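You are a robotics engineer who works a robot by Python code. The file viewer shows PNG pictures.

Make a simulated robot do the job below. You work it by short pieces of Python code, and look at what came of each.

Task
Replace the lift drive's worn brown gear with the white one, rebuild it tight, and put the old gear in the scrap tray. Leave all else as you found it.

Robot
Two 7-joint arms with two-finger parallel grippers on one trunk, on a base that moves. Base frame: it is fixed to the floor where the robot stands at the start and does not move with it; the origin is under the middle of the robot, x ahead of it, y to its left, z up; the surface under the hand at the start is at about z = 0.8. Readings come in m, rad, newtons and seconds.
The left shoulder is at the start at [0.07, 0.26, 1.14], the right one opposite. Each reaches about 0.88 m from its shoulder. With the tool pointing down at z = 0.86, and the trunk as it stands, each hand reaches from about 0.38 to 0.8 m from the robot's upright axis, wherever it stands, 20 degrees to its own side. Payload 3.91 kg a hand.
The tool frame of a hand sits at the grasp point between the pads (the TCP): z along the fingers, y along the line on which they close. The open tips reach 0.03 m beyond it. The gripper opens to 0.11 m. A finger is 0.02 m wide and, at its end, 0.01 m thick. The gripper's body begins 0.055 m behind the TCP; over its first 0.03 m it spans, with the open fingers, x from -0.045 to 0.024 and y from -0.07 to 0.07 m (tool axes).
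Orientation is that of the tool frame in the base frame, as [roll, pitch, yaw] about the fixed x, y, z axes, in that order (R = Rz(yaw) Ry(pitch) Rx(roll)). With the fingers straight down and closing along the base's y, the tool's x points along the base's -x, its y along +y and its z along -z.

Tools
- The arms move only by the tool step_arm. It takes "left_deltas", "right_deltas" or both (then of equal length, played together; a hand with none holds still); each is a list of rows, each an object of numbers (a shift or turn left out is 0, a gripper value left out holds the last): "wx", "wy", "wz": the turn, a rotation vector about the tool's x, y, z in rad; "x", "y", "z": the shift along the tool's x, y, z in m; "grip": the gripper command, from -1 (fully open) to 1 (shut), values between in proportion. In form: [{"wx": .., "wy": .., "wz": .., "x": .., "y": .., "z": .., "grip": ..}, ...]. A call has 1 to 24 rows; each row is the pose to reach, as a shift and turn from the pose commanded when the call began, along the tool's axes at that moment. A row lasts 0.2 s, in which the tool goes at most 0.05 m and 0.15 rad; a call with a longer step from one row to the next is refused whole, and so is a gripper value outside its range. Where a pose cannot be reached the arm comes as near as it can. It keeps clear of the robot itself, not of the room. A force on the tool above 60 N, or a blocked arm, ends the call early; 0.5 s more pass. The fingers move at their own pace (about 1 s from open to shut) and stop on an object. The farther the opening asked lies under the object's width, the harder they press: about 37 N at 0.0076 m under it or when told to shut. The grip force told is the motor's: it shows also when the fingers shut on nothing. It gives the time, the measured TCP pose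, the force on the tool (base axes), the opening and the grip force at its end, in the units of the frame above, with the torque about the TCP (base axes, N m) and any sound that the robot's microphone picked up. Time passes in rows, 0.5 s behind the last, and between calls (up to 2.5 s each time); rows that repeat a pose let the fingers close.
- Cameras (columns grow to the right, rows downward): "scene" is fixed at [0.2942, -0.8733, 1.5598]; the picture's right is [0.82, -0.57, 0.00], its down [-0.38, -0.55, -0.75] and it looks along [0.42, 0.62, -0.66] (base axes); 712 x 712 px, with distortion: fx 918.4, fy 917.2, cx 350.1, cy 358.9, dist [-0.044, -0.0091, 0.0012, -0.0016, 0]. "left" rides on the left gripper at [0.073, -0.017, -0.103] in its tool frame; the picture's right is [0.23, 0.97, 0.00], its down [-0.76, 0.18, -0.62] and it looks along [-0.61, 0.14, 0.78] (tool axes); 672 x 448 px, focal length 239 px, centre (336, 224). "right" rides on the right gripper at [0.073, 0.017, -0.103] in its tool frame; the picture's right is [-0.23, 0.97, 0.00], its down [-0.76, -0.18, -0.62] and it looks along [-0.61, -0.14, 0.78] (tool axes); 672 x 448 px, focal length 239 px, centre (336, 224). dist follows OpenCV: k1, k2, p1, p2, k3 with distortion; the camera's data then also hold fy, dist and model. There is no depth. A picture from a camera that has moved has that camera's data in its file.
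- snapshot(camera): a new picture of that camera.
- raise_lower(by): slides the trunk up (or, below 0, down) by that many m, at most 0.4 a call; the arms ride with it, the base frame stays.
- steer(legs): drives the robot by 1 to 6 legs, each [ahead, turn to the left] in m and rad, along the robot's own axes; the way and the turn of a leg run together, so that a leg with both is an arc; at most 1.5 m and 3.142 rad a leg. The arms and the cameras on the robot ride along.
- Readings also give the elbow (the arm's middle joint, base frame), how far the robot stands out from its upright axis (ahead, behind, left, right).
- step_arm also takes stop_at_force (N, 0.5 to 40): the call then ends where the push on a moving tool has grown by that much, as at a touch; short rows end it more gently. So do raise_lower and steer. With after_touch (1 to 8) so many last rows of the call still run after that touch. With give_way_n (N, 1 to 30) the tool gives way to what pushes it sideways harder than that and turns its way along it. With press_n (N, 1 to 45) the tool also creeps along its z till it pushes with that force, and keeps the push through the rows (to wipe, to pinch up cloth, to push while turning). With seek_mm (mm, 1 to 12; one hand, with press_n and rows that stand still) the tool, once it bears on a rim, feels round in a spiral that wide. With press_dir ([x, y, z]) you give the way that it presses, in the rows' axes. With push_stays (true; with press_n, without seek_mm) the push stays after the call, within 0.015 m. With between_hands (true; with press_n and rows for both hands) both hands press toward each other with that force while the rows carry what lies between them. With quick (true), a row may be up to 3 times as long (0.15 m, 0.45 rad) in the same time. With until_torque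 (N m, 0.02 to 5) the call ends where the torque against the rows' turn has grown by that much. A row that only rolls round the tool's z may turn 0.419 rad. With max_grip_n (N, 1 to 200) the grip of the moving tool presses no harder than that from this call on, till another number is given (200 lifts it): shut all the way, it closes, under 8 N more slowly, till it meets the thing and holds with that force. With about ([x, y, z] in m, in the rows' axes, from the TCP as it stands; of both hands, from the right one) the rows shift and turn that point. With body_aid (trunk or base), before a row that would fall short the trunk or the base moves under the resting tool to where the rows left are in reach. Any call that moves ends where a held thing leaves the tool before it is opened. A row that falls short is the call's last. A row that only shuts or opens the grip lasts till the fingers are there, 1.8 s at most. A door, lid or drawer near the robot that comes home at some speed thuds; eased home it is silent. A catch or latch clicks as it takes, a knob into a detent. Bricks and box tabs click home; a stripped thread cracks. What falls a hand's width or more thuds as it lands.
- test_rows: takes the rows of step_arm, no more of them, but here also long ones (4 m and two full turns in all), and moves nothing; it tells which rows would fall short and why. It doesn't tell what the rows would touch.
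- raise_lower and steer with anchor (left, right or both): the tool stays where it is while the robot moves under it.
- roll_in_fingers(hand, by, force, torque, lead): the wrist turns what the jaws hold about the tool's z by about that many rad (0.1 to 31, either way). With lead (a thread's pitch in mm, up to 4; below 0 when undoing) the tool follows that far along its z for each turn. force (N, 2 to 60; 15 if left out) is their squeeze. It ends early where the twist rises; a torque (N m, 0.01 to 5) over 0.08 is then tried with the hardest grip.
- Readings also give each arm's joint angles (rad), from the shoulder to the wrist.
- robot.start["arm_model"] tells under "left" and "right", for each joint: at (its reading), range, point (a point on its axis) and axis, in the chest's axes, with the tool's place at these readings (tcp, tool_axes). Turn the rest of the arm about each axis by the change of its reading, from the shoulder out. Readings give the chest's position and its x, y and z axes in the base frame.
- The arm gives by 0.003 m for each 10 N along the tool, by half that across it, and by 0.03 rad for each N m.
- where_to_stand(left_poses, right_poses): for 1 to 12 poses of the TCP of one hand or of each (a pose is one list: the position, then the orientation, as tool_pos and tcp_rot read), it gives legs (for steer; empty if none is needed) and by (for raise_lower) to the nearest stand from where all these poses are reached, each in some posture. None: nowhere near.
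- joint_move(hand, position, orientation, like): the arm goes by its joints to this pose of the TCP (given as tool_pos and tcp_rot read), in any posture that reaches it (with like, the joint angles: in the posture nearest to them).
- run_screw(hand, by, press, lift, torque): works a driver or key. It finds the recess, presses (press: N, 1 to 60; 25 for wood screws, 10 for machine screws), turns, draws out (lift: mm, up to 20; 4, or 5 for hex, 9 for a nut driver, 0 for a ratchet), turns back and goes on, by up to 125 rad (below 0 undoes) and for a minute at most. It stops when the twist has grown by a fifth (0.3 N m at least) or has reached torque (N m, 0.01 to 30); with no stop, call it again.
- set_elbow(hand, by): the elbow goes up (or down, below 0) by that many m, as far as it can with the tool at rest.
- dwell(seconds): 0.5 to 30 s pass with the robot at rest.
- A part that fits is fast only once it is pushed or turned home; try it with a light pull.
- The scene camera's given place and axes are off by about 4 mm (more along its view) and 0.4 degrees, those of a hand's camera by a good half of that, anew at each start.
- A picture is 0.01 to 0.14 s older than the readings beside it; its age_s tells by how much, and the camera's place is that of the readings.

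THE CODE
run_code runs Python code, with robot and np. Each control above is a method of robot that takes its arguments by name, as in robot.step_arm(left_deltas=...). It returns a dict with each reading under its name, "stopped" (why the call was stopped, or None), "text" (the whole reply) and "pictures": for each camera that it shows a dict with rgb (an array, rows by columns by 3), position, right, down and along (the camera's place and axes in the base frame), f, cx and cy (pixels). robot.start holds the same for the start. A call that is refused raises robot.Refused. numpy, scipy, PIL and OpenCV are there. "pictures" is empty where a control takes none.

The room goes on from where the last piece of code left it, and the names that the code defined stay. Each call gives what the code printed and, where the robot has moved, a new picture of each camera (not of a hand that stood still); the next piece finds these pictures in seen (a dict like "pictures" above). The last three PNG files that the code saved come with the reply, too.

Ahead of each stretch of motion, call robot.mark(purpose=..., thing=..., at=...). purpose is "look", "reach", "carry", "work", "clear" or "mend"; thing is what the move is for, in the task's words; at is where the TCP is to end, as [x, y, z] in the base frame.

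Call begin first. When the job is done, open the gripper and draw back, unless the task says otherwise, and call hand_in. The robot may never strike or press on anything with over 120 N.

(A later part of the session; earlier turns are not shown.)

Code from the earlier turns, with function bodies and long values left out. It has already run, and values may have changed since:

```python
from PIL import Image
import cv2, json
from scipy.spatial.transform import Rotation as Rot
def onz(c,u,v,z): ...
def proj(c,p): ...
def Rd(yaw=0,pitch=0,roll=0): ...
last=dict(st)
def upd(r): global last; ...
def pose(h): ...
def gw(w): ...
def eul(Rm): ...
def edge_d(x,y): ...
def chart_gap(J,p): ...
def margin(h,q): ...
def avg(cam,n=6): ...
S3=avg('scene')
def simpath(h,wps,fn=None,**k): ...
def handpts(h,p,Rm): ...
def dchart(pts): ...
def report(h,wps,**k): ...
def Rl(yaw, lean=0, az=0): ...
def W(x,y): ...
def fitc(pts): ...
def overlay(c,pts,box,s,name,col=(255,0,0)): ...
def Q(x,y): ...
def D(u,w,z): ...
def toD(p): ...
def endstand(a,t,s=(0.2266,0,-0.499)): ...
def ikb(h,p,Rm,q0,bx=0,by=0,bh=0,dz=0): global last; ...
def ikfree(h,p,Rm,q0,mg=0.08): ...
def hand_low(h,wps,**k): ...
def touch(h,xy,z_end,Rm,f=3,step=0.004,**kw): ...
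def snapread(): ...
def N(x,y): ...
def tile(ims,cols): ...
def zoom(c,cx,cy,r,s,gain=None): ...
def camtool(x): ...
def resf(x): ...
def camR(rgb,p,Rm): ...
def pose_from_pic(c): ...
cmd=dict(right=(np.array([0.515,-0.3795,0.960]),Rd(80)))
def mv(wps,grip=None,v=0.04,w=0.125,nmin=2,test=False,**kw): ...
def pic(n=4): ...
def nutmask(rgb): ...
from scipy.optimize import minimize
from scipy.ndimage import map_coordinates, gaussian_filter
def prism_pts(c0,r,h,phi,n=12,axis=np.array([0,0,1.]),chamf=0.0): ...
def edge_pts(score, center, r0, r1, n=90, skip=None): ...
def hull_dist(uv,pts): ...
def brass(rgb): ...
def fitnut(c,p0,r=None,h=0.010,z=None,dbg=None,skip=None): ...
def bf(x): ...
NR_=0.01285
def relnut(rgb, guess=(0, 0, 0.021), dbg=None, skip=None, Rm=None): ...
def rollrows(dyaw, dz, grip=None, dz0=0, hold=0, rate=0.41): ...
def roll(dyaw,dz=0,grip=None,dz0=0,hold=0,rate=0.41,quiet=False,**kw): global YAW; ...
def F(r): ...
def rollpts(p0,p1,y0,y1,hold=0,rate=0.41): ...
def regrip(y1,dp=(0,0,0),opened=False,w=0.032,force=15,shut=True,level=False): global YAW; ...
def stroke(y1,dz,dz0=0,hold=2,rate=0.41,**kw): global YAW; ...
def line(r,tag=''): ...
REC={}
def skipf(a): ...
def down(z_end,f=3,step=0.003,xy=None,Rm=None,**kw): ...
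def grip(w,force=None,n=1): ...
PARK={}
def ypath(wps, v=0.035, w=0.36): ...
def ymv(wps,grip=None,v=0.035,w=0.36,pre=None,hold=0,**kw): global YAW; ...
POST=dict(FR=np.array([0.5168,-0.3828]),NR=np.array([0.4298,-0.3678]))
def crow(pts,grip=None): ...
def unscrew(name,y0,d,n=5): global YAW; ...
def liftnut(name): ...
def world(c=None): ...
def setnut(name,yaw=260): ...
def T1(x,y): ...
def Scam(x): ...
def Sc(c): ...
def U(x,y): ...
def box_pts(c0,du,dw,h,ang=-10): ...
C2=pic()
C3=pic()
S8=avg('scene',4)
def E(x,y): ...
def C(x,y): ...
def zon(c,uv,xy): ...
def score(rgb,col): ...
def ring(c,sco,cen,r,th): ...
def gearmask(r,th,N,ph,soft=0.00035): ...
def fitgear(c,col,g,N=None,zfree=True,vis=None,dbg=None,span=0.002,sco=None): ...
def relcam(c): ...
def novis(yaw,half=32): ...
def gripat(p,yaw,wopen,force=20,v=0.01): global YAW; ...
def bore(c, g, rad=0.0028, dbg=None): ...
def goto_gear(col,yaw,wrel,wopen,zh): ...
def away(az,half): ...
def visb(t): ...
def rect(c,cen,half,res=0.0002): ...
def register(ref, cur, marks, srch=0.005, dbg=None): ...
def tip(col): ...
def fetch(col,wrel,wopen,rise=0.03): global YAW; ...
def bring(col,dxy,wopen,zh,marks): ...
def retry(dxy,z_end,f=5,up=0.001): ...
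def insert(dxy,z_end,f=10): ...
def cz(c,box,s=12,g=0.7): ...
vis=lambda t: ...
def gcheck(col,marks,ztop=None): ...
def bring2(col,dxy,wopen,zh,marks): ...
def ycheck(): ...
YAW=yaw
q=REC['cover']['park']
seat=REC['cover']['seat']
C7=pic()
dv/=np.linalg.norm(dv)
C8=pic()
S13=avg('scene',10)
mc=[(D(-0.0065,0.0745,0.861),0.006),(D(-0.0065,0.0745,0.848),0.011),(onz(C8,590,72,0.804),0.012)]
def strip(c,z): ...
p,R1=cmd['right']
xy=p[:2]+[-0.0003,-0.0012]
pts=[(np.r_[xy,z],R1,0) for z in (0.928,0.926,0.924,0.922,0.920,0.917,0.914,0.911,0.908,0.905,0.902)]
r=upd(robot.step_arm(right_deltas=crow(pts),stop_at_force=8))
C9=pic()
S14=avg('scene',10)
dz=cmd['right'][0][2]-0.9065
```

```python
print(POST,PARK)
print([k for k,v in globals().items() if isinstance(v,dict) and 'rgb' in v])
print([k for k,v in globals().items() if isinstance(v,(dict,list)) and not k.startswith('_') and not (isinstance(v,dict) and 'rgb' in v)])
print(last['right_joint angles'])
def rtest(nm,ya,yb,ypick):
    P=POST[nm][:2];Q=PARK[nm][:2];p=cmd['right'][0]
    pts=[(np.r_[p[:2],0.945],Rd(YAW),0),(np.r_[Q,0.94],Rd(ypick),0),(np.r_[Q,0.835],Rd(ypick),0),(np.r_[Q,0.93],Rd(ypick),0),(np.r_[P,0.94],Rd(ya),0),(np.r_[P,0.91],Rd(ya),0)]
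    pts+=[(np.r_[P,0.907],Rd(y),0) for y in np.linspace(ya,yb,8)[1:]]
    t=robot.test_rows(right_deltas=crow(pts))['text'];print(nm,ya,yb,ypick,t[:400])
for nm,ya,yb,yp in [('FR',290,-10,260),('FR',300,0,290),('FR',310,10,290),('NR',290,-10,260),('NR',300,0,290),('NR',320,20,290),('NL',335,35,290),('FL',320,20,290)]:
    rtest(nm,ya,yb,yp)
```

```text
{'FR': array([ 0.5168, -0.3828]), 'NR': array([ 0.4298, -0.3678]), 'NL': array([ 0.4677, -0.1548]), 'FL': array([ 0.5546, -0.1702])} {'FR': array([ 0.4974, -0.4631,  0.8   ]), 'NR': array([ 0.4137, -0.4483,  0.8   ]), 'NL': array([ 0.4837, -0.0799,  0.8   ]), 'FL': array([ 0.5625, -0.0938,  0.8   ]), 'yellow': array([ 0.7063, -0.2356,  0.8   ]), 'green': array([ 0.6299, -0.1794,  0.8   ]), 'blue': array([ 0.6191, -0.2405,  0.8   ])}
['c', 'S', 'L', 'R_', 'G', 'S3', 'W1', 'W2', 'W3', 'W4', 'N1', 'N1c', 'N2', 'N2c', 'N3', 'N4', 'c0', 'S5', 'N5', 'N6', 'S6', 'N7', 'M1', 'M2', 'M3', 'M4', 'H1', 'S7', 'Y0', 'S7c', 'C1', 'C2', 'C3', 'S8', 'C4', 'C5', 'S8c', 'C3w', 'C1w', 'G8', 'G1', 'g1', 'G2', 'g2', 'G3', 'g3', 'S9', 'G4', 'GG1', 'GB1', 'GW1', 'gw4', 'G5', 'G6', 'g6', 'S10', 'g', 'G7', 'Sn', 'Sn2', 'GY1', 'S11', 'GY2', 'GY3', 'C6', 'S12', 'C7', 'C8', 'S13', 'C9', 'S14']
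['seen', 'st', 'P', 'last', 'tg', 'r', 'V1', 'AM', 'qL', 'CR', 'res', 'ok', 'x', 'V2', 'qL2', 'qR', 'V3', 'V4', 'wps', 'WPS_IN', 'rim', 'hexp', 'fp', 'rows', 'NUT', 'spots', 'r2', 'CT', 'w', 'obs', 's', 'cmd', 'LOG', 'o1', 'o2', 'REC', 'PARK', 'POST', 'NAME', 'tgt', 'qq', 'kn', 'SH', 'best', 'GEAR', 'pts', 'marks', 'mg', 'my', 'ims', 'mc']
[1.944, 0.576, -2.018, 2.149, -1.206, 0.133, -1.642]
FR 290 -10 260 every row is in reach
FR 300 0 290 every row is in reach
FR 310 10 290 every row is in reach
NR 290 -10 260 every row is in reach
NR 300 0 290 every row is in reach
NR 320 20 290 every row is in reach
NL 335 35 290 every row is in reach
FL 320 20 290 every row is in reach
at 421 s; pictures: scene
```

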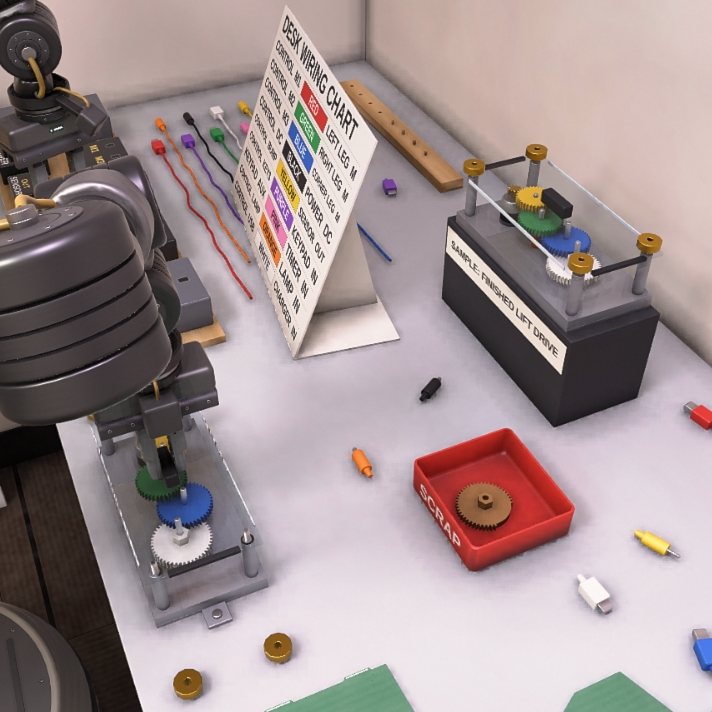

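```python
def tonut(nm,wrel,yaw=260,ztr=0.935,via=None,w=0.125,quick=False,v=0.033):
    global YAW
    p=cmd['right'][0];q=PARK[nm][:2];y0=YAW
    robot.mark(purpose='reach',thing='thumb nut',at=[float(q[0]),float(q[1]),0.835])
    dv=q-p[:2];dv/=np.linalg.norm(dv)
    pts=ypath([(np.r_[p[:2],p[2]+0.016],y0),(np.r_[p[:2]+0.01*dv,ztr],y0+0.05*(yaw-y0)),(np.r_[q-0.02*dv,ztr-0.008],y0+0.95*(yaw-y0)),([q[0],q[1],0.895],yaw),([q[0],q[1],0.856],yaw)],v,w);pts+=[pts[-1]]
    rows=crow(pts,gw(0.038));print(len(rows),robot.test_rows(right_deltas=rows)['text'])
    kw=dict(quick=True) if quick else {}
    r=upd(robot.step_arm(right_deltas=([dict(grip=gw(wrel))] if wrel else [])+rows,**kw));line(r,'mv');assert r['stopped'] is None
    cmd['right']=pts[-1][:2];YAW=yaw
    G=pic();pos,ph=relnut(G['rgb'],(0,0,0.043),dbg='a.png');b=bore(relcam(G),pos,rad=0.003)
    return G,pos,ph
cmd['right']=(np.r_[cmd['right'][0][:2],0.9072],cmd['right'][1])
NF1,pos,ph=tonut('FR',0.03)
S15=avg('scene',8)
box=(80,380,290,640)
tile([cz(S3,box,4,0.9),cz(S15,box,4,0.9)],2).save('b.png')
```

```text
11 every row is in reach
mv t 424.2 stop None p [ 0.497  -0.4621  0.8554] lean [ 0.0006 -0.0001] F [ 0.   0.2 -0.2] Mz 0.0 w 0.0384 q7 -2.323
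   pic pose-cmd mm [0.9255 0.4597 0.4405]
   nut rel mm [  0.8774   0.3883 -42.4523] phase 29.1 err 0.15
   bore mm [ -0.2215   0.0689 -42.4523] px [339.3926 175.0499] q 0.27
at 424 s; pictures: scene, right, a.png, b.png
```

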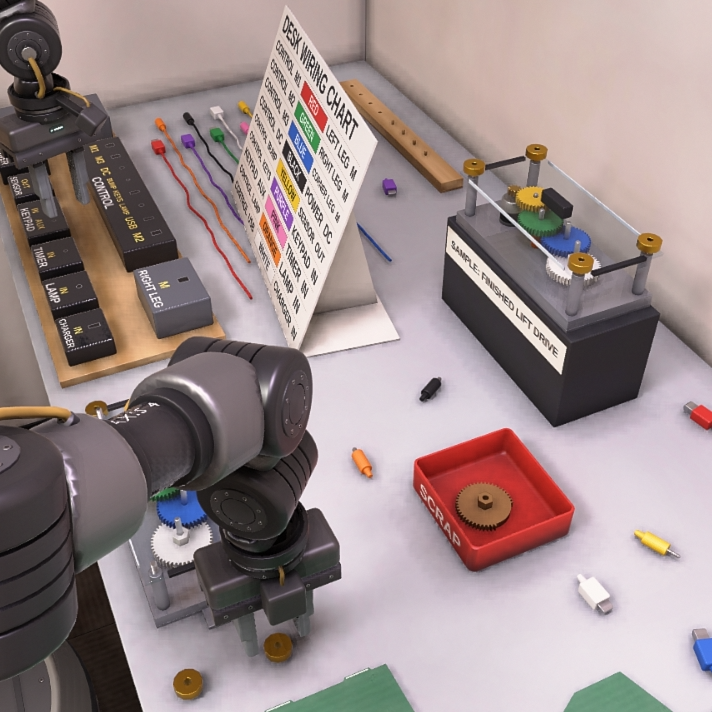

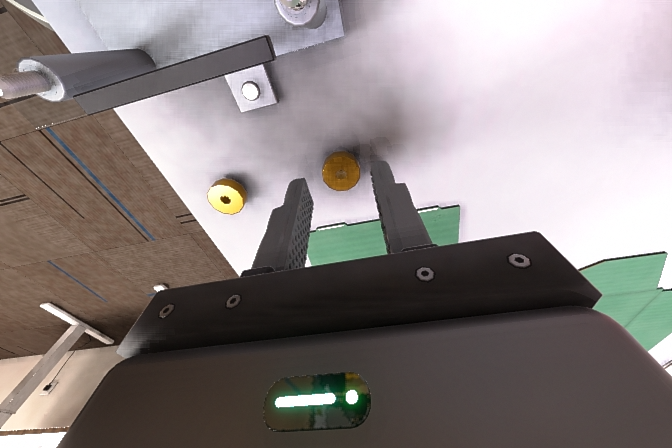

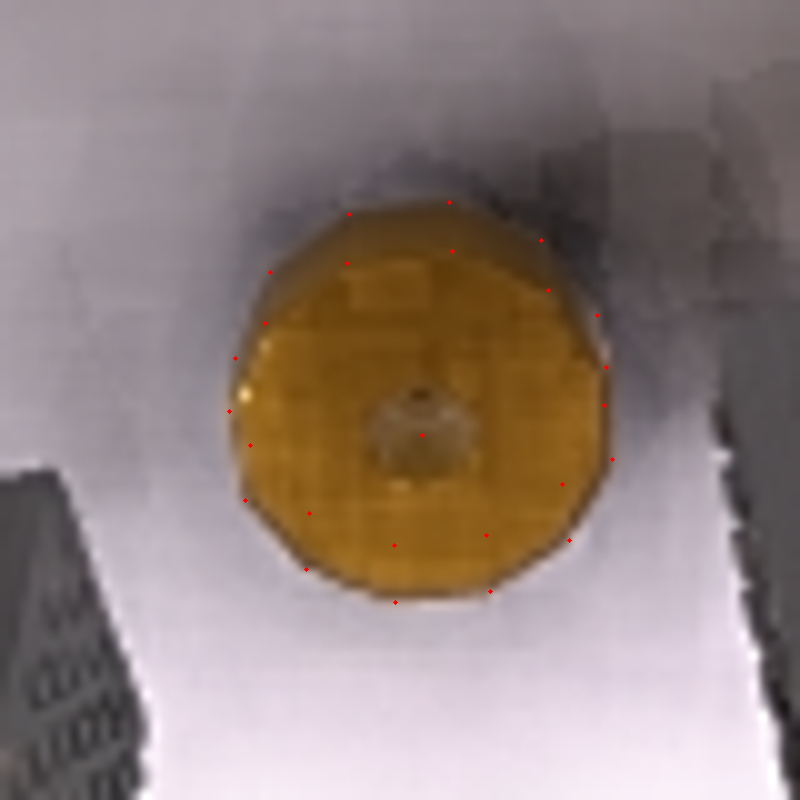

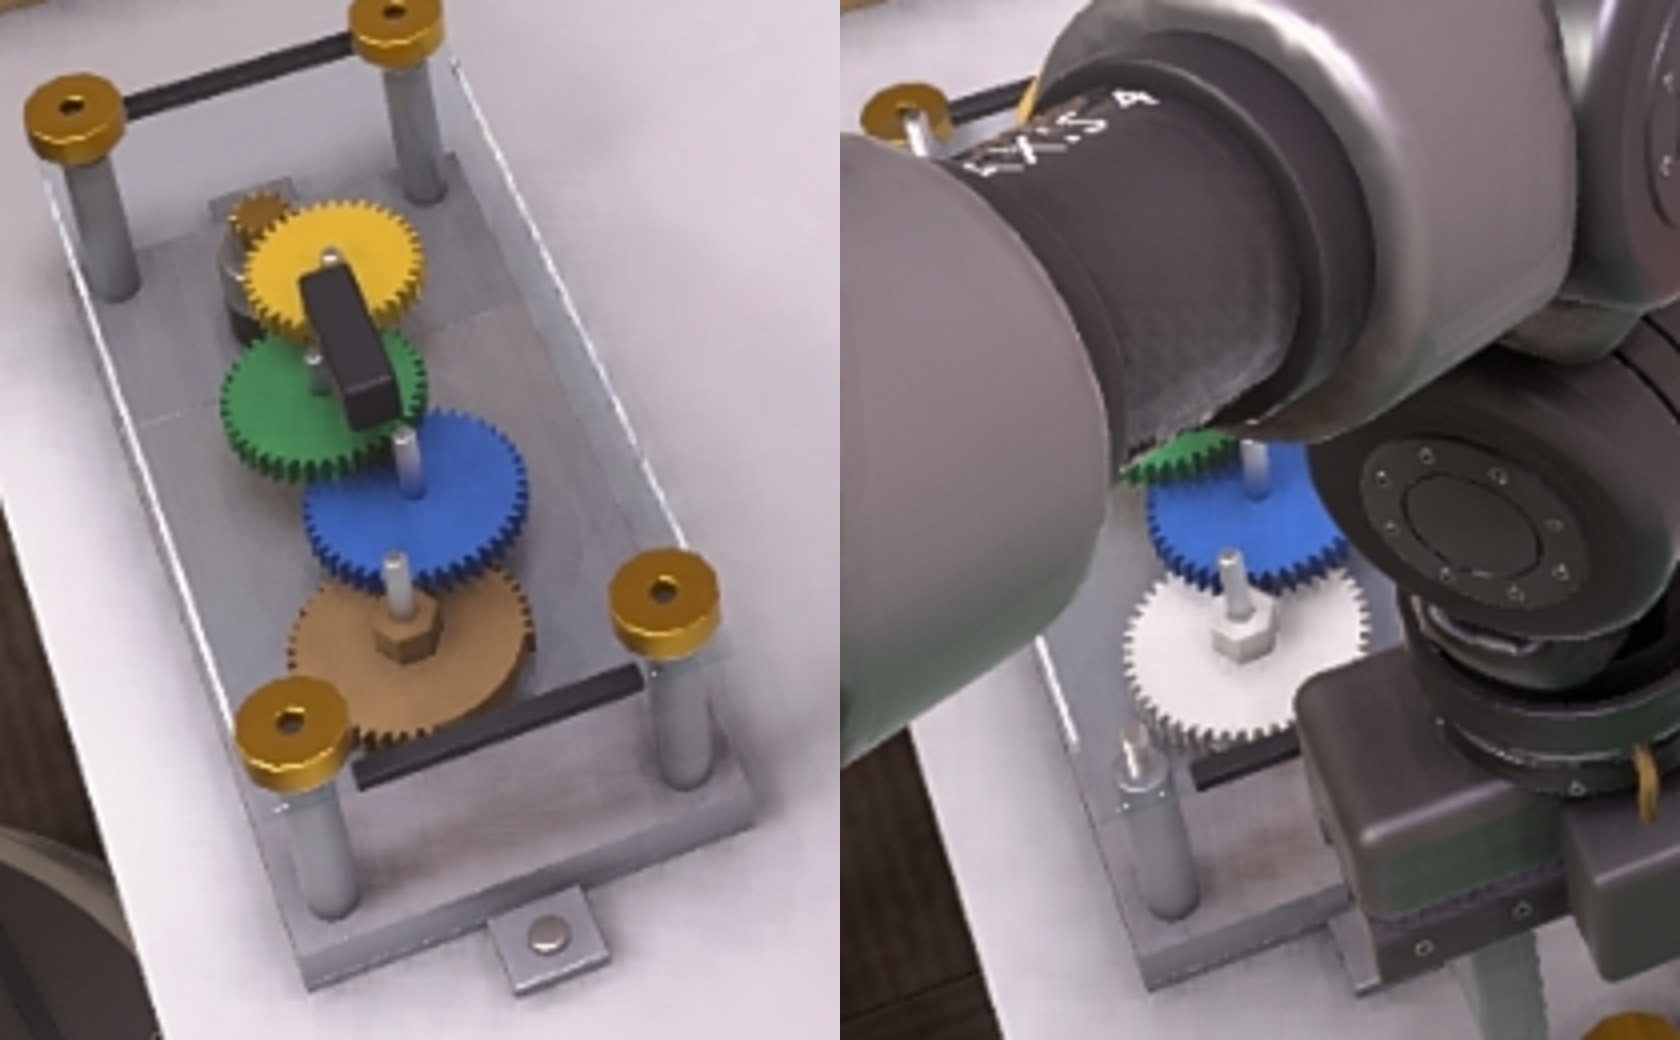

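```python
def carrynut(nm,pos,y1,zh=0.944,v=0.028):
    p=cmd['right'][0];y0=YAW
    r=gripat(p+[0.8*pos[0],0.8*pos[1],pos[2]+0.021],y0,0.038,force=20)
    G=pic();n,ph=relnut(G['rgb'],skip=skipf)
    n1=Rot.from_euler('z',y1-y0,degrees=True).apply(n);xy=POST[nm][:2]-n1[:2]
    robot.mark(purpose='carry',thing='thumb nut',at=[float(xy[0]),float(xy[1]),0.911])
    p=cmd['right'][0];dv=xy-p[:2];dv/=np.linalg.norm(dv)
    r=ymv([(p+[0,0,0.03],y0),(np.r_[p[:2],0.915],y0+0.3*(y1-y0)),(np.r_[p[:2]+0.015*dv,zh],y0+0.5*(y1-y0)),(np.r_[xy-0.012*dv,zh+0.004],y1),(np.r_[xy,zh],y1)],v=v,w=0.125,hold=2)
    G=pic(6);n,ph=relnut(G['rgb'],skip=skipf)
    return G,n
NF2,n=carrynut('FR',pos,290)
Image.fromarray(NF2['rgb']).crop((290,115,400,225)).resize((990,990),Image.BICUBIC).save('a.png')
print(proj(NF2,np.array([np.r_[POST['FR'],z] for z in (0.883,0.872,0.869,0.815)])))
```

```text
grip t 426.5 stop None p [ 0.4977 -0.4628  0.8352] lean [ 0.003  -0.0036] F [ 0.38 -0.19 -0.09] Mz 0.0 w 0.0236 q7 -2.327
   gf 18.3
   pic pose-cmd mm [-1.3218 -0.3372  0.6452]
   nut rel mm [ -0.3988  -1.0665 -22.5386] phase 29.1 err 0.11
mv t 428.6 stop None p [ 0.5152 -0.3805  0.9434] lean [ 0.0076 -0.0047] F [ 0.36  0.45 -0.4 ] Mz -0.01 w 0.0234 q7 -2.566
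   read-cmd mm [-1.4121  1.1769 -0.6   ]
   pic pose-cmd mm [-0.6797  0.6087 -0.473 ]
   nut rel mm [  0.0074   0.0909 -20.8995] phase 28.8 err 0.09
[[339.5439 164.6275]
 [339.4116 158.4402]
 [339.3777 156.8523]
 [338.8862 133.8649]]
at 429 s; pictures: scene, right, a.png
```

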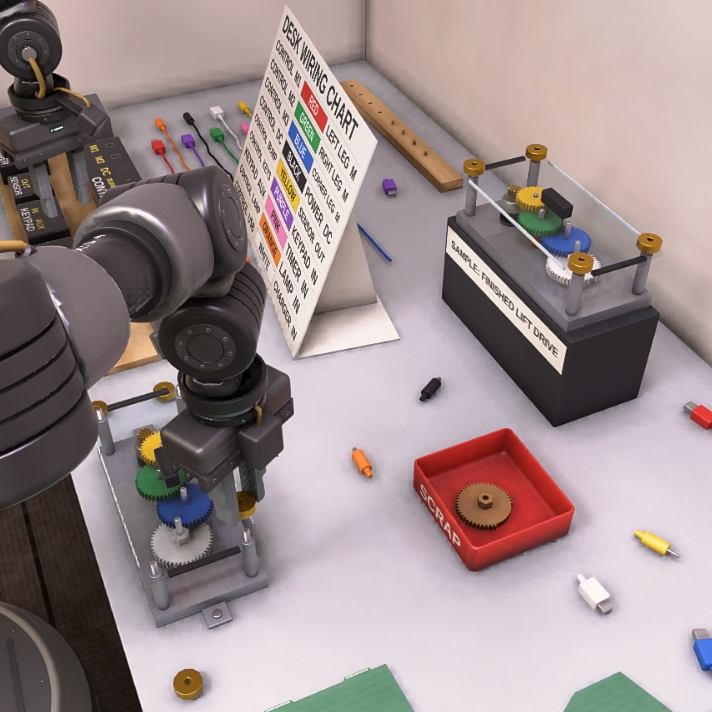

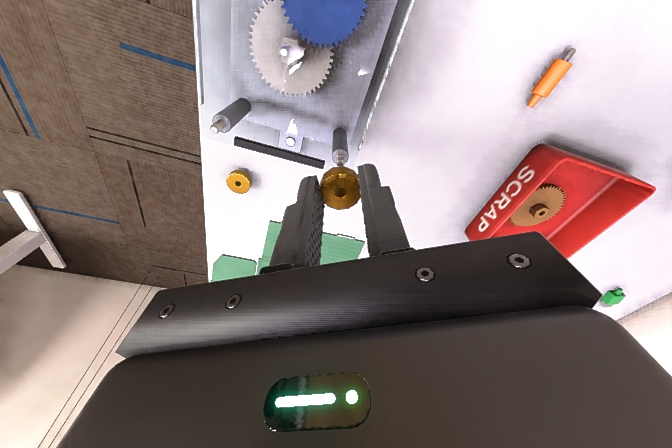

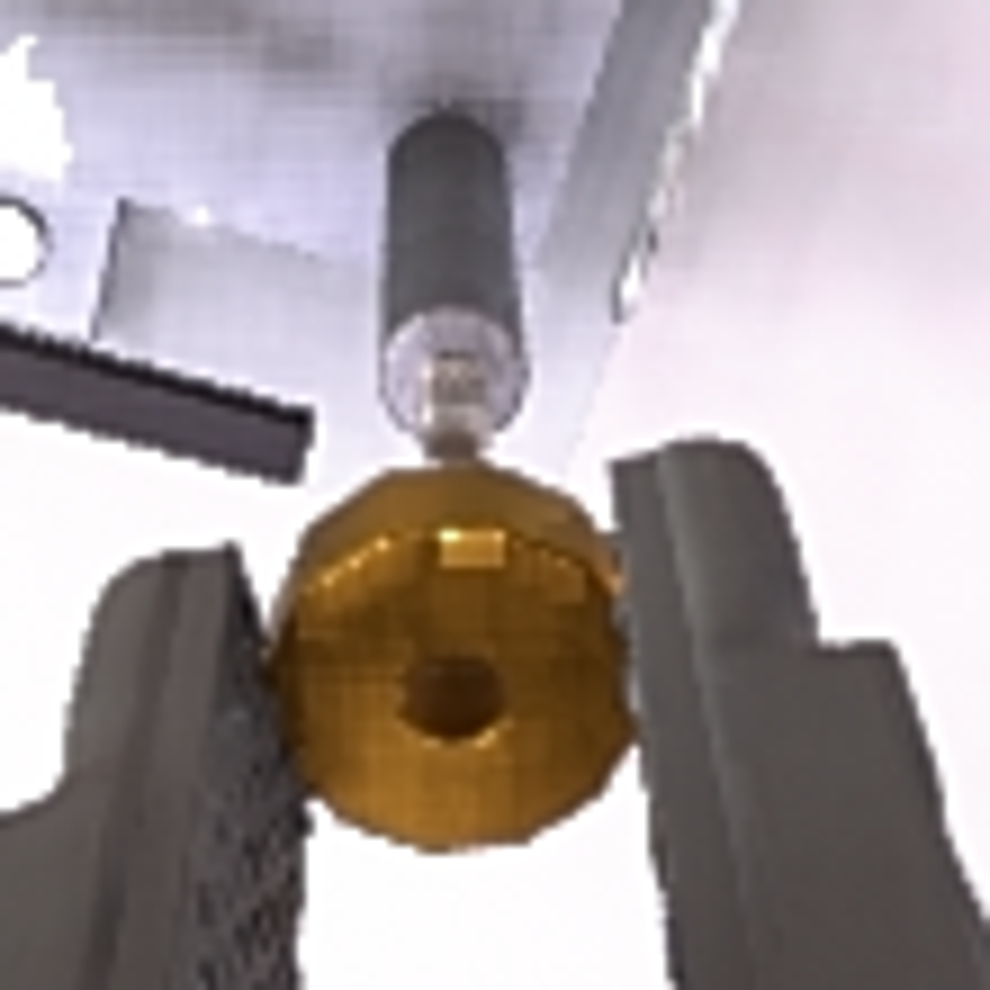

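```python
def ring(c,g,rad=0.006,dbg=None,span=3):
    # post shoulder: strongest circular edge of that radius at height g[2]
    G=np.log(10+c['rgb'].astype(float).mean(2));a=np.radians(np.arange(0,360,5))
    def con(x,rad):
        v=[]
        for rr in (rad-0.0005,rad+0.0005):
            uv=proj(c,np.c_[x[0]*1e-3+rr*np.cos(a),x[1]*1e-3+rr*np.sin(a),np.full(len(a),g[2])]);v.append(map_coordinates(G,[uv[:,1],uv[:,0]],order=1))
        return -np.sqrt(np.abs(v[1]-v[0])+1e-3).mean()
    b=min((con((g[0]*1e3+i,g[1]*1e3+j),rad),g[0]*1e3+i,g[1]*1e3+j) for i in np.arange(-span,span+.1,.5) for j in np.arange(-span,span+.1,.5))
    s=minimize(lambda x:con(x,x[2]*1e-3),list(b[1:])+[rad*1e3],method='Nelder-Mead',options=dict(initial_simplex=np.array(list(b[1:])+[rad*1e3])+np.array([[0,0,0],[.3,0,0],[0,.3,0],[0,0,.2]]),xatol=.01));x=np.r_[s.x[:2]*1e-3,g[2]]
    print('   ring mm',x*1000,'r %.2f'%s.x[2],'px',proj(c,x),'q %.2f'%-s.fun)
    if dbg:
        uv=proj(c,x);overlay(c,np.c_[x[0]+s.x[2]*1e-3*np.cos(a[::6]),x[1]+s.x[2]*1e-3*np.sin(a[::6]),np.full(12,x[2])],(int(uv[0])-30,int(uv[1])-30,int(uv[0])+30,int(uv[1])+60),10,dbg)
    return x
def nutoff(G,nm,zn=-0.021,dbg='a.png'):
    out=[]
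    for lab,Rm in (('cmd R',cmd['right'][1]),('read R',pose('right')[1])):
        p=np.r_[cmd['right'][0][:2],0.5*(cmd['right'][0][2]+world()[2])]
        c=camR(G['rgb'],p,Rm)
        s=ring(c,np.r_[POST[nm],0.869],dbg=dbg)
        pos,rr,ph,e=fitnut(c,p+[0,0,zn],h=0.008,z=p[2]+zn,skip=skipf)
        print(lab,'nut',(pos-p)*1000,'r',rr*1000,'post-nut mm',(s-pos)[:2]*1000);out.append((s-pos)[:2])
    print('lag',(world()-cmd['right'][0])*1000)
    return np.mean(out,0)
d=nutoff(NF2,'FR');print(NR_)
Sn=avg('scene',10);cz(Sn,(215,480,285,570),10).save('b.png')
print(proj(Sc(Sn),np.array([np.r_[POST['FR'],z] for z in (0.869,0.883,0.923)])))
```

```text
ring mm [ 517.5566 -381.9431  869.    ] r 6.13 px [340.4972 156.0562] q 0.50
cmd R nut [  0.0164   0.033  -21.    ] r 12.860587968963829 post-nut mm [ 0.928  -0.2991]
   ring mm [ 518.1279 -382.2726  869.    ] r 6.15 px [340.5037 156.0198] q 0.50
read R nut [  0.2218  -0.1013 -21.    ] r 12.86783409317875 post-nut mm [ 1.2939 -0.4944]
lag [-1.1192  0.9496 -0.5492]
0.01285
[[246.7703 537.9922]
 [245.6148 528.5952]
 [242.1721 500.5533]]
at 429 s; pictures: a.png, b.png
```

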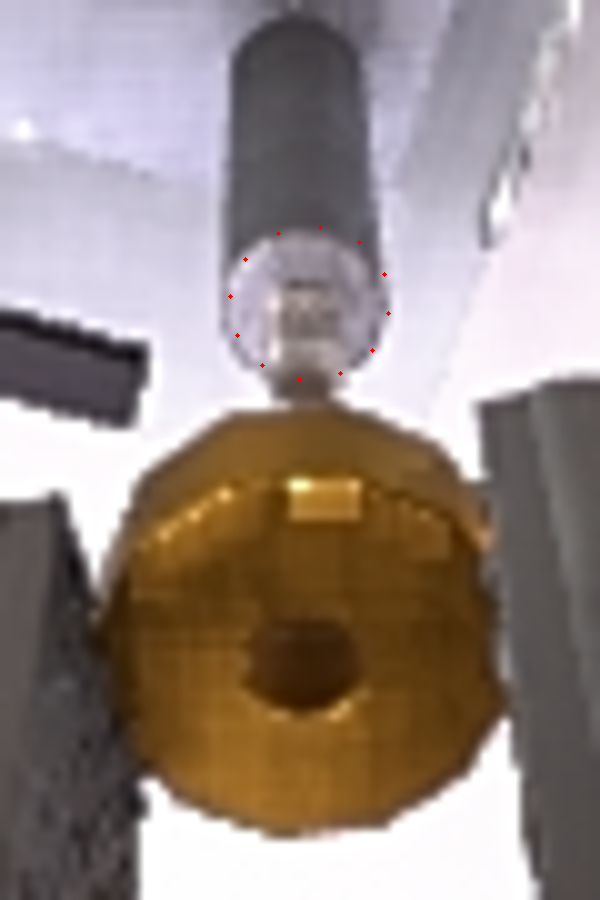

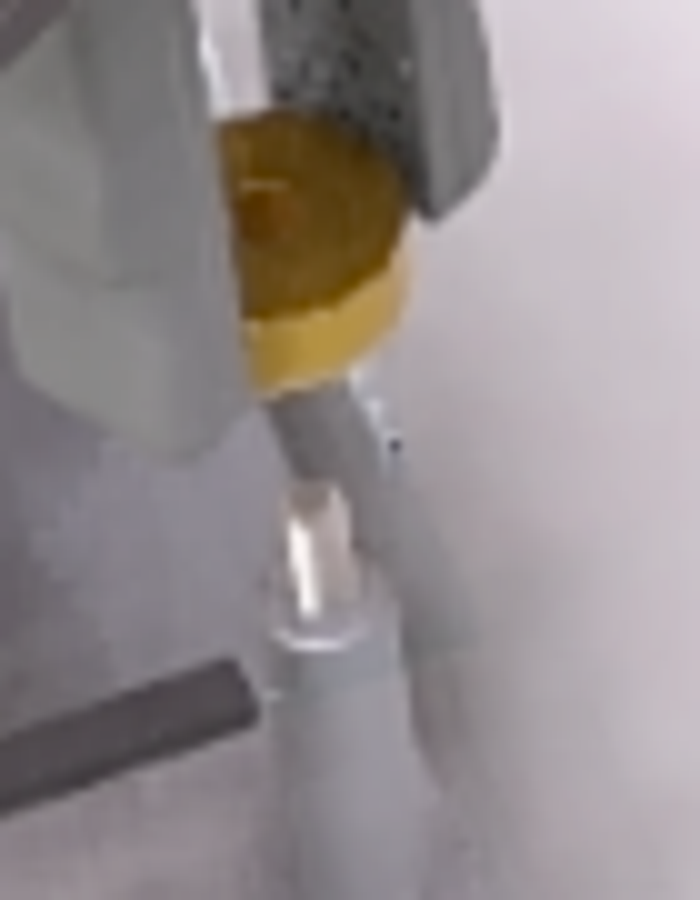

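```python
def lowernut(dxy,f=5,zend=0.905):
    p,R1=cmd['right'];xy=p[:2]+dxy
    zs=list(np.arange(p[2]-0.004,0.9215,-0.005))+list(np.arange(0.920,zend-1e-6,-0.003))
    pts=[(np.r_[xy,z],R1,0) for z in zs]
    r=upd(robot.step_arm(right_deltas=crow(pts),stop_at_force=f));line(r,'down')
    cmd['right']=(np.r_[xy,zs[-1] if r['stopped'] is None else world()[2]],R1);print(cmd['right'][0]);return r
r=lowernut(np.array([0.0009,-0.0004]))
NF3=pic();n,ph=relnut(NF3['rgb'],skip=skipf)
Sn=avg('scene',10);tile([cz(S3,(215,490,285,580),8),cz(Sn,(215,490,285,580),8)],2).save('b.png')
```

```text
down t 431.2 stop stopped in row 10 (right hand): the force on the tool changed by as much as was asked; the commanded pose now lies on the row's line, as far along as the tool got p [ 0.5156 -0.3812  0.9109] lean [ 0.0057 -0.0054] F [ 0.3  0.6 -0.7] Mz -0.01 w 0.0234 q7 -2.571
[ 0.5175 -0.3821  0.9108]
   pic pose-cmd mm [-2.0457 -0.3013 -0.2113]
   nut rel mm [  0.0287  -0.054  -21.2131] phase 28.9 err 0.11
at 431 s; pictures: scene, right, b.png
```

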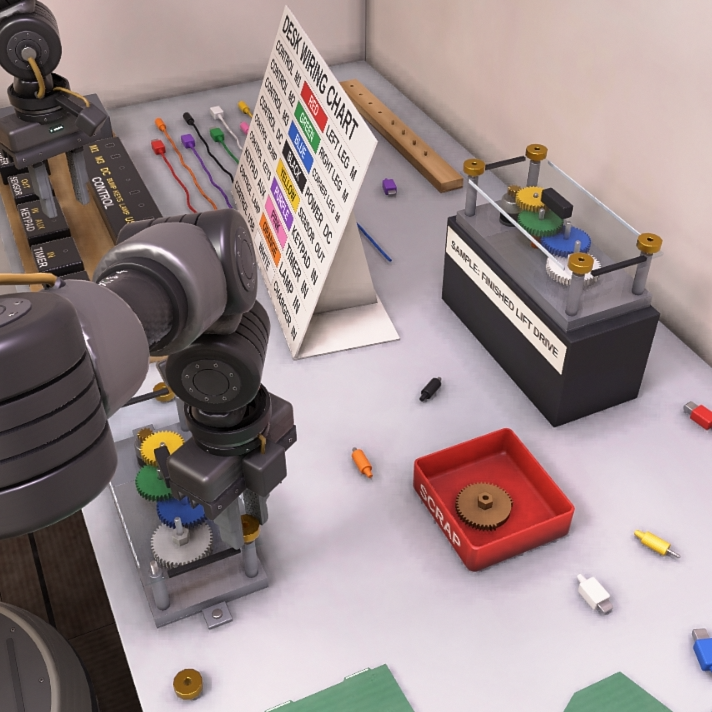

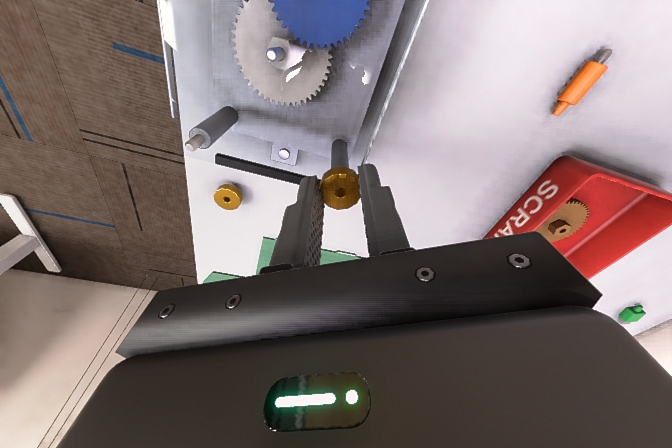

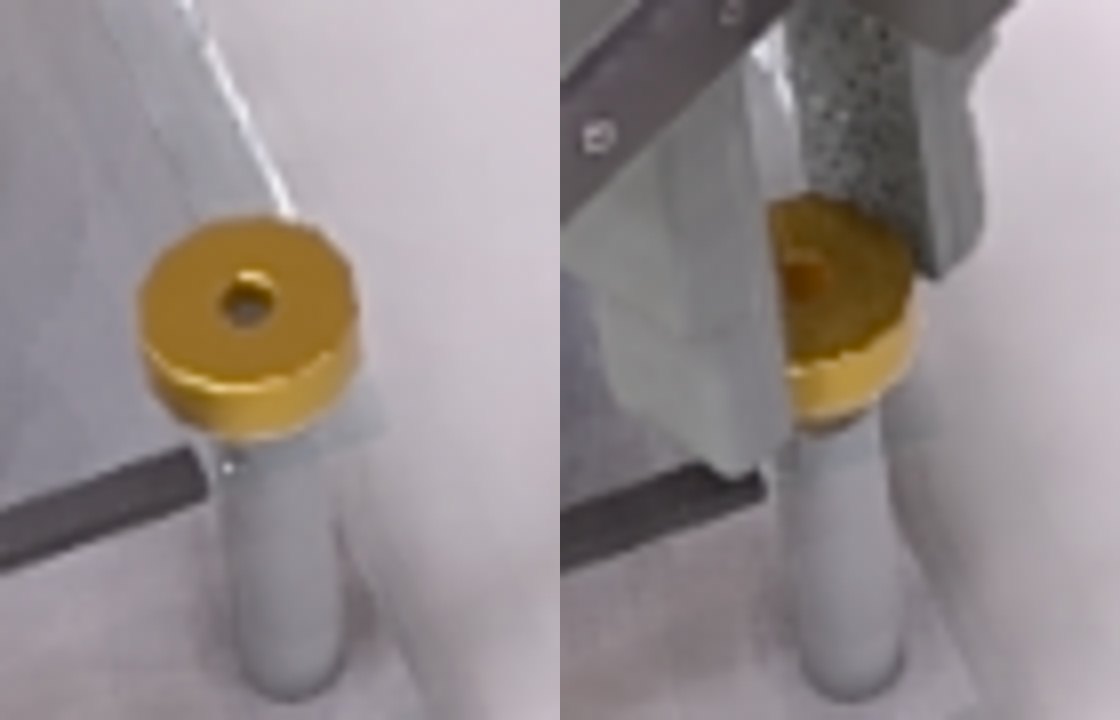

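```python
robot.mark(purpose='work',thing='thumb nut',at=[0.5168,-0.3828,0.906])
def startnut(y1,dxy=(0,0),press=4):
    global YAW
    p0=cmd['right'][0].copy();p1=p0+np.r_[dxy,0]
    pts=rollpts(p0,p1,YAW,y1,hold=1)
    r=upd(robot.step_arm(right_deltas=crow(pts),press_n=press,until_torque=0.12,max_grip_n=15));line(r,'start')
    print(r['text'].splitlines()[-1])
    if r['stopped'] is None: YAW=y1;cmd['right']=(np.r_[p1[:2],world()[2]],Rd(YAW))
    return r
r=startnut(-10,(-0.0009,0))
print(cmd['right'][0],r['right_contact_force'],r['right_moment'])
Sn=avg('scene',10);tile([cz(S3,(215,490,285,580),8),cz(Sn,(215,490,285,580),8)],2).save('b.png')
```

```text
start t 434.7 stop None p [ 0.5166 -0.3826  0.9094] lean [ 0.0021 -0.0111] F [ 0.5 -5.   2.4] Mz 0.02 w 0.0234 q7 2.621
chest axes: [[0.9792, -0.2028, 0.0], [0.2028, 0.9792, 0.0006], [-0.0001, -0.0006, 1.0]]
[ 0.5166 -0.3821  0.9089] [0.5, -5.0, 2.4] [-0.17, 0.07, 0.02]
at 435 s; pictures: scene, right, b.png
```

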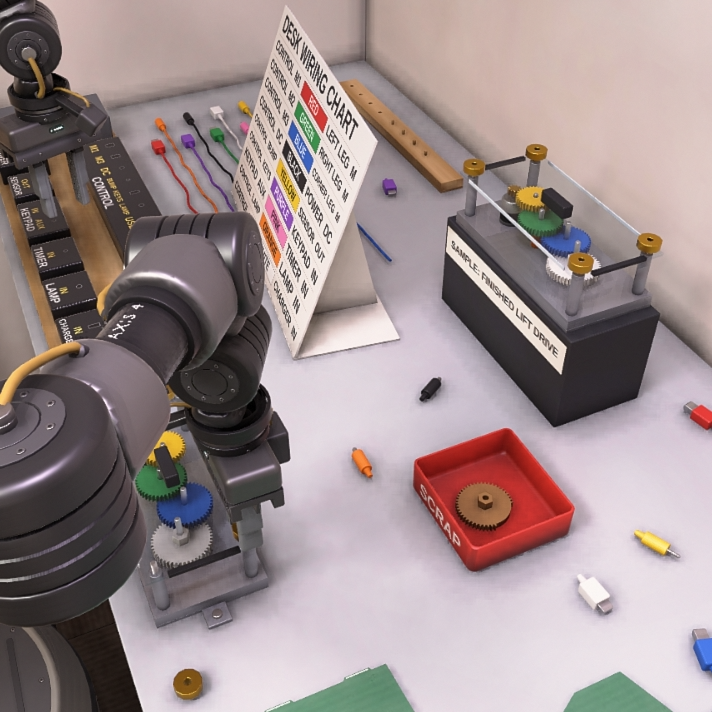

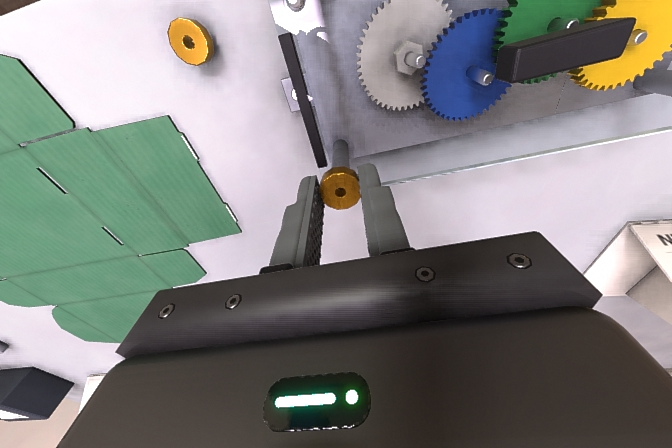

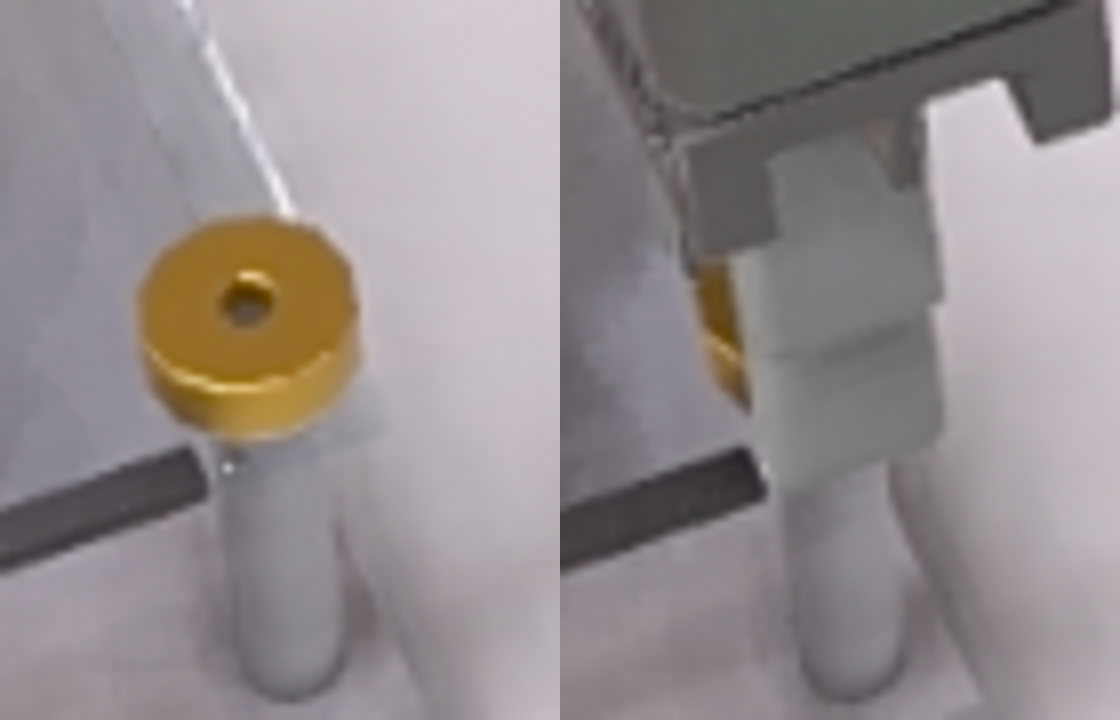

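```python
r=regrip(290,dp=(0,-0.0007,0.0003));line(r,'regrip')
def nuth(nm,ref=S3,dbg='b.png'):
    # nut height over its original seat, from the scene picture
    Sn=avg('scene',8);u,v=proj(Sc(Sn),np.r_[POST[nm],0.885]);u=int(round(u));v=int(round(v))
    box=(u-22,v-22,u+22,v+28)
    tile([cz(ref,box,14),cz(Sn,box,14)],2).save(dbg);return Sn
Sn=nuth('FR');G=pic();relnut(G['rgb'],skip=skipf);print(world())
```

```text
regrip t 439.9 stop None p [ 0.5162 -0.3812  0.9104] lean [ 0.0022 -0.0013] F [ 0.5 -0.6  0.4] Mz -0.01 w 0.0251 q7 -2.571
   pic pose-cmd mm [-0.0459  1.4562 -1.727 ]
   nut rel mm [  0.2649  -0.6501 -20.3086] phase 28.1 err 0.11
[ 0.5163 -0.3812  0.9092]
at 440 s; pictures: scene, right, b.png
```

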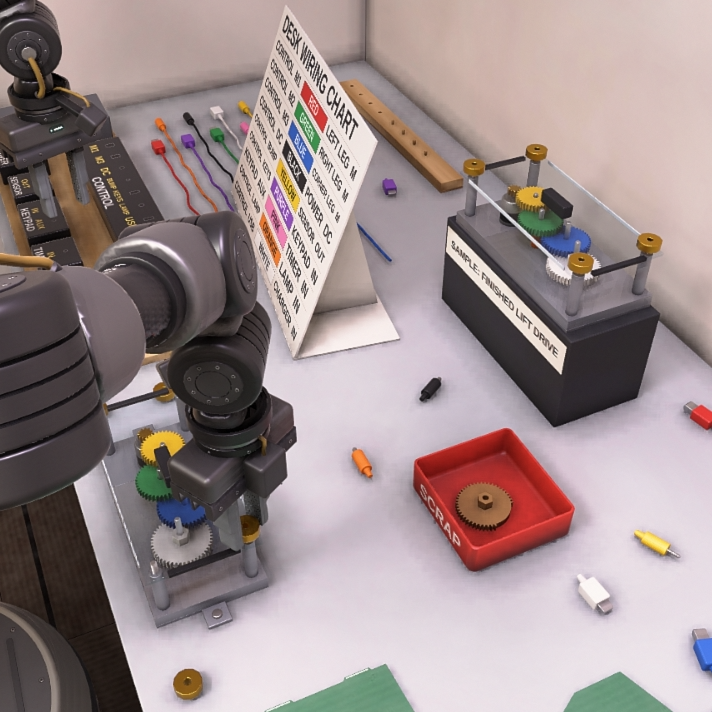

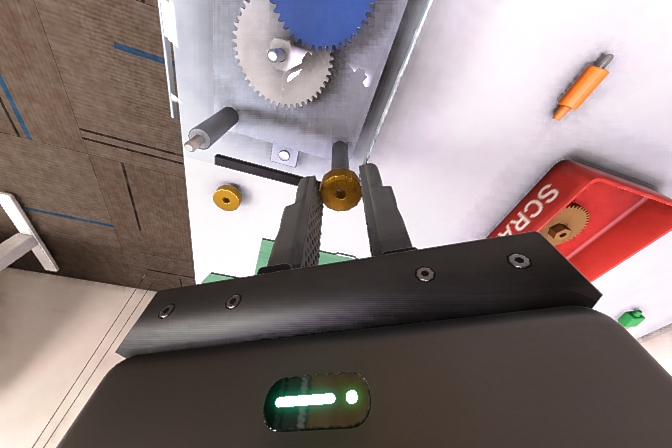

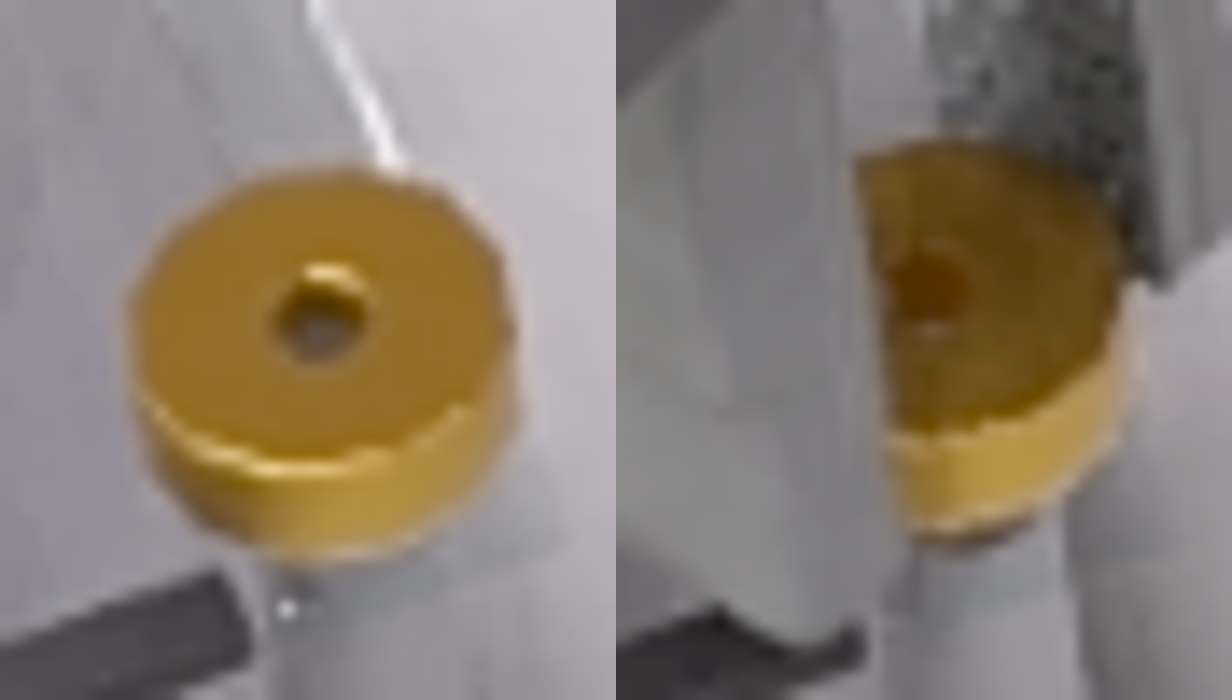

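```python
def rundown(ya,yb,n,ut=0.1):
    for k in range(n):
        r=stroke(yb,-0.00083,hold=1,until_torque=ut);line(r,'stroke')
        if r['stopped'] is not None: return r
        r=regrip(ya);line(r,'regrip')
    return r
cmd['right']=(cmd['right'][0].copy(),cmd['right'][1])
r=rundown(290,-10,2)
Sn=nuth('FR');G=pic();relnut(G['rgb'],skip=skipf);print(world(),cmd['right'][0])
```

```text
stroke t 443.3 stop None p [ 0.5146 -0.3815  0.9086] lean [ 0.0028 -0.0072] F [-1.3 -2.3  0.7] Mz 0.01 w 0.0251 q7 2.653
regrip t 447.8 stop None p [ 0.5168 -0.3809  0.9087] lean [ 0.0016 -0.0026] F [ 0.2 -0.1  0.8] Mz 0.02 w 0.0251 q7 -2.569
stroke t 451.1 stop None p [ 0.5181 -0.3828  0.908 ] lean [ 0.0083 -0.0103] F [ 5.8 -4.6  2. ] Mz 0.06 w 0.0235 q7 2.663
regrip t 456.9 stop None p [ 0.5158 -0.3812  0.9072] lean [ 0.005  -0.0003] F [ 2.9 -0.3  0.2] Mz -0.01 w 0.025 q7 -2.571
   pic pose-cmd mm [-0.6522  1.0029 -1.3934]
   nut rel mm [  0.0517   0.059  -20.1522] phase 12.3 err 0.09
[ 0.5159 -0.3814  0.9068] [ 0.5166 -0.3828  0.9076]
at 457 s; pictures: scene, b.png
```

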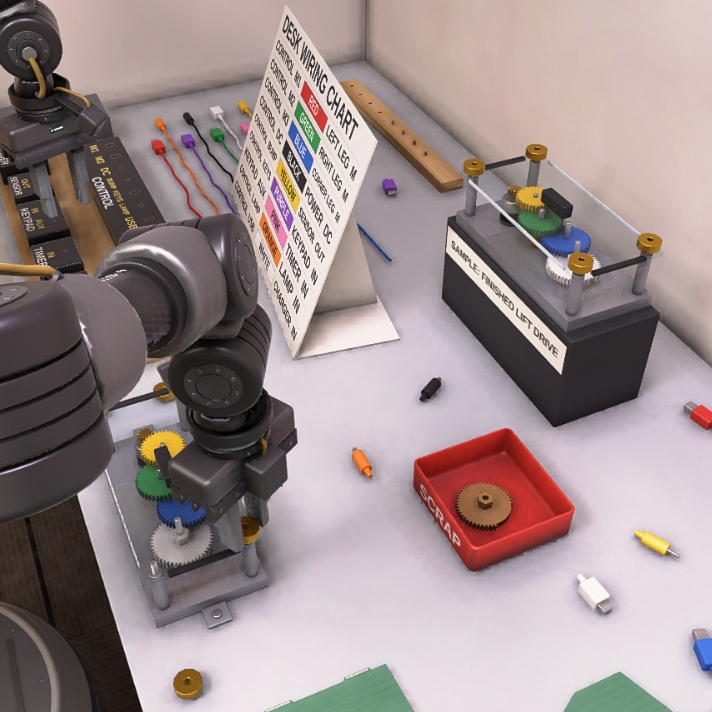

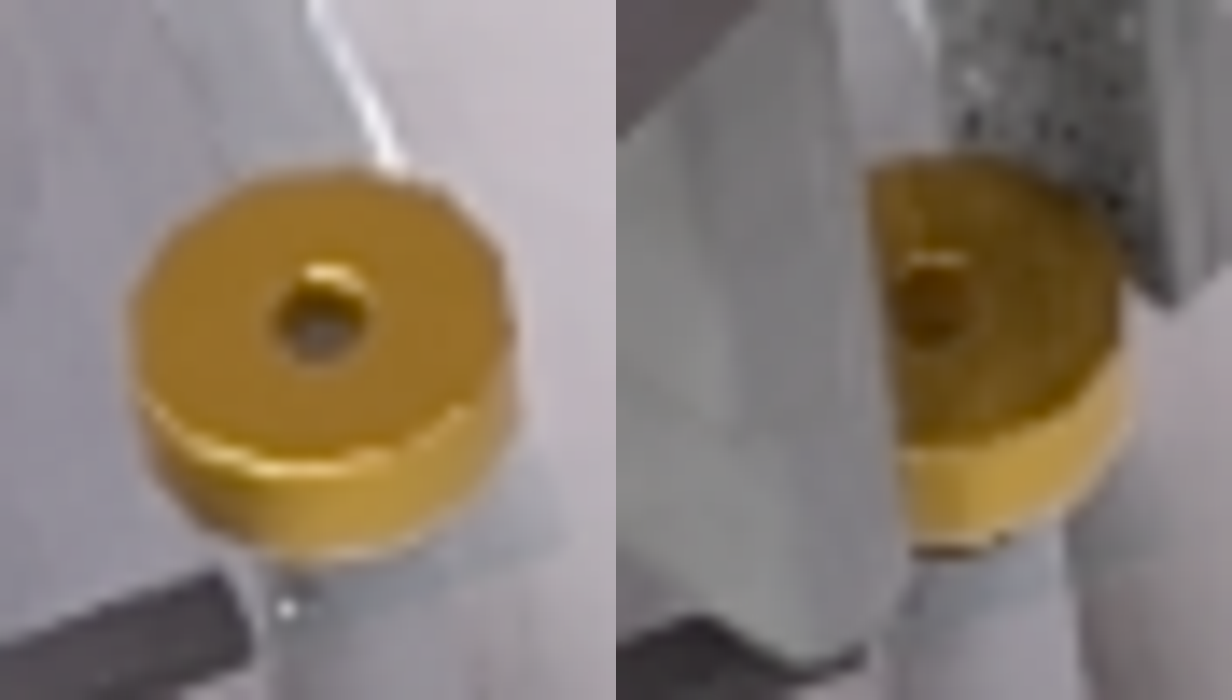

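```python
r=rundown(290,-10,1)
Sn=nuth('FR',dbg='a.png')
if r['stopped'] is None:
    q0=r['right_joint angles'][6]
    r=stroke(-10,-0.00083,hold=0,rate=0.24,until_torque=0.1);line(r,'stroke');print(r['text'])
    print('turned deg',np.degrees(r['right_joint angles'][6]-q0))
Sn=nuth('FR')
```

```text
stroke t 460.3 stop None p [ 0.5158 -0.3832  0.9074] lean [ 0.0032 -0.0103] F [ 0.2 -4.   1. ] Mz 0.04 w 0.025 q7 2.655
regrip t 464.6 stop None p [ 0.5163 -0.3829  0.9073] lean [0.0006 0.0002] F [ 2.2 -0.5  1.8] Mz -0.03 w 0.0253 q7 -2.573
stroke t 469.5 stop stopped in row 22 (right hand): the torque grew by the amount asked; the commanded pose is now the measured one p [ 0.5183 -0.3825  0.9062] lean [ 0.0094 -0.0004] F [ 3.5 -0.8  0.6] Mz -0.06 w 0.0236 q7 2.238
time_s: 469.5
left_tool_pos: [0.565, 0.1453, 0.9712]
left_tcp_rot: [-3.141, -0.001, -1.441]
left_contact_force: [-0.5, -0.4, -0.2]
left_moment: [-0.02, -0.02, 0.02]
left_grip_width: 0.0347
left_finger_force: 0.1
left_joint angles: [2.084, 0.503, -1.936, 2.189, -1.223, 0.304, -1.15]
left_elbow: [0.5563, 0.3752, 1.3043]
right_tool_pos: [0.5183, -0.3825, 0.9062]
right_tcp_rot: [-3.139, 0.009, -2.908]
right_contact_force: [3.5, -0.8, 0.6]
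right_moment: [0.04, -0.08, -0.06]
right_grip_width: 0.0236
right_finger_force: 13.8
right_joint angles: [1.963, 0.773, -2.087, 1.922, -1.253, 0.173, 2.238]
right_elbow: [0.3342, -0.5215, 1.2409]
right joints allow a turn about the tool's z of: [0.698, -5.236]
trunk travel left (down, up): [-0.651, 0.289]
robot x, y, heading: [0.0999, 0.0478, -0.202]
stands out: [0.546, 0.284, 0.49, 0.585]
chest position: [0.1012, 0.0448, 1.1403]
chest axes: [[0.9791, -0.2032, -0.0004], [0.2032, 0.9791, 0.0001], [0.0004, -0.0002, 1.0]]
stopped in row 22 (right hand): the torque grew by the amount asked; the commanded pose is now the measured one
turned deg 275.64999523743904
at 470 s; pictures: scene, right, a.png, b.png
```

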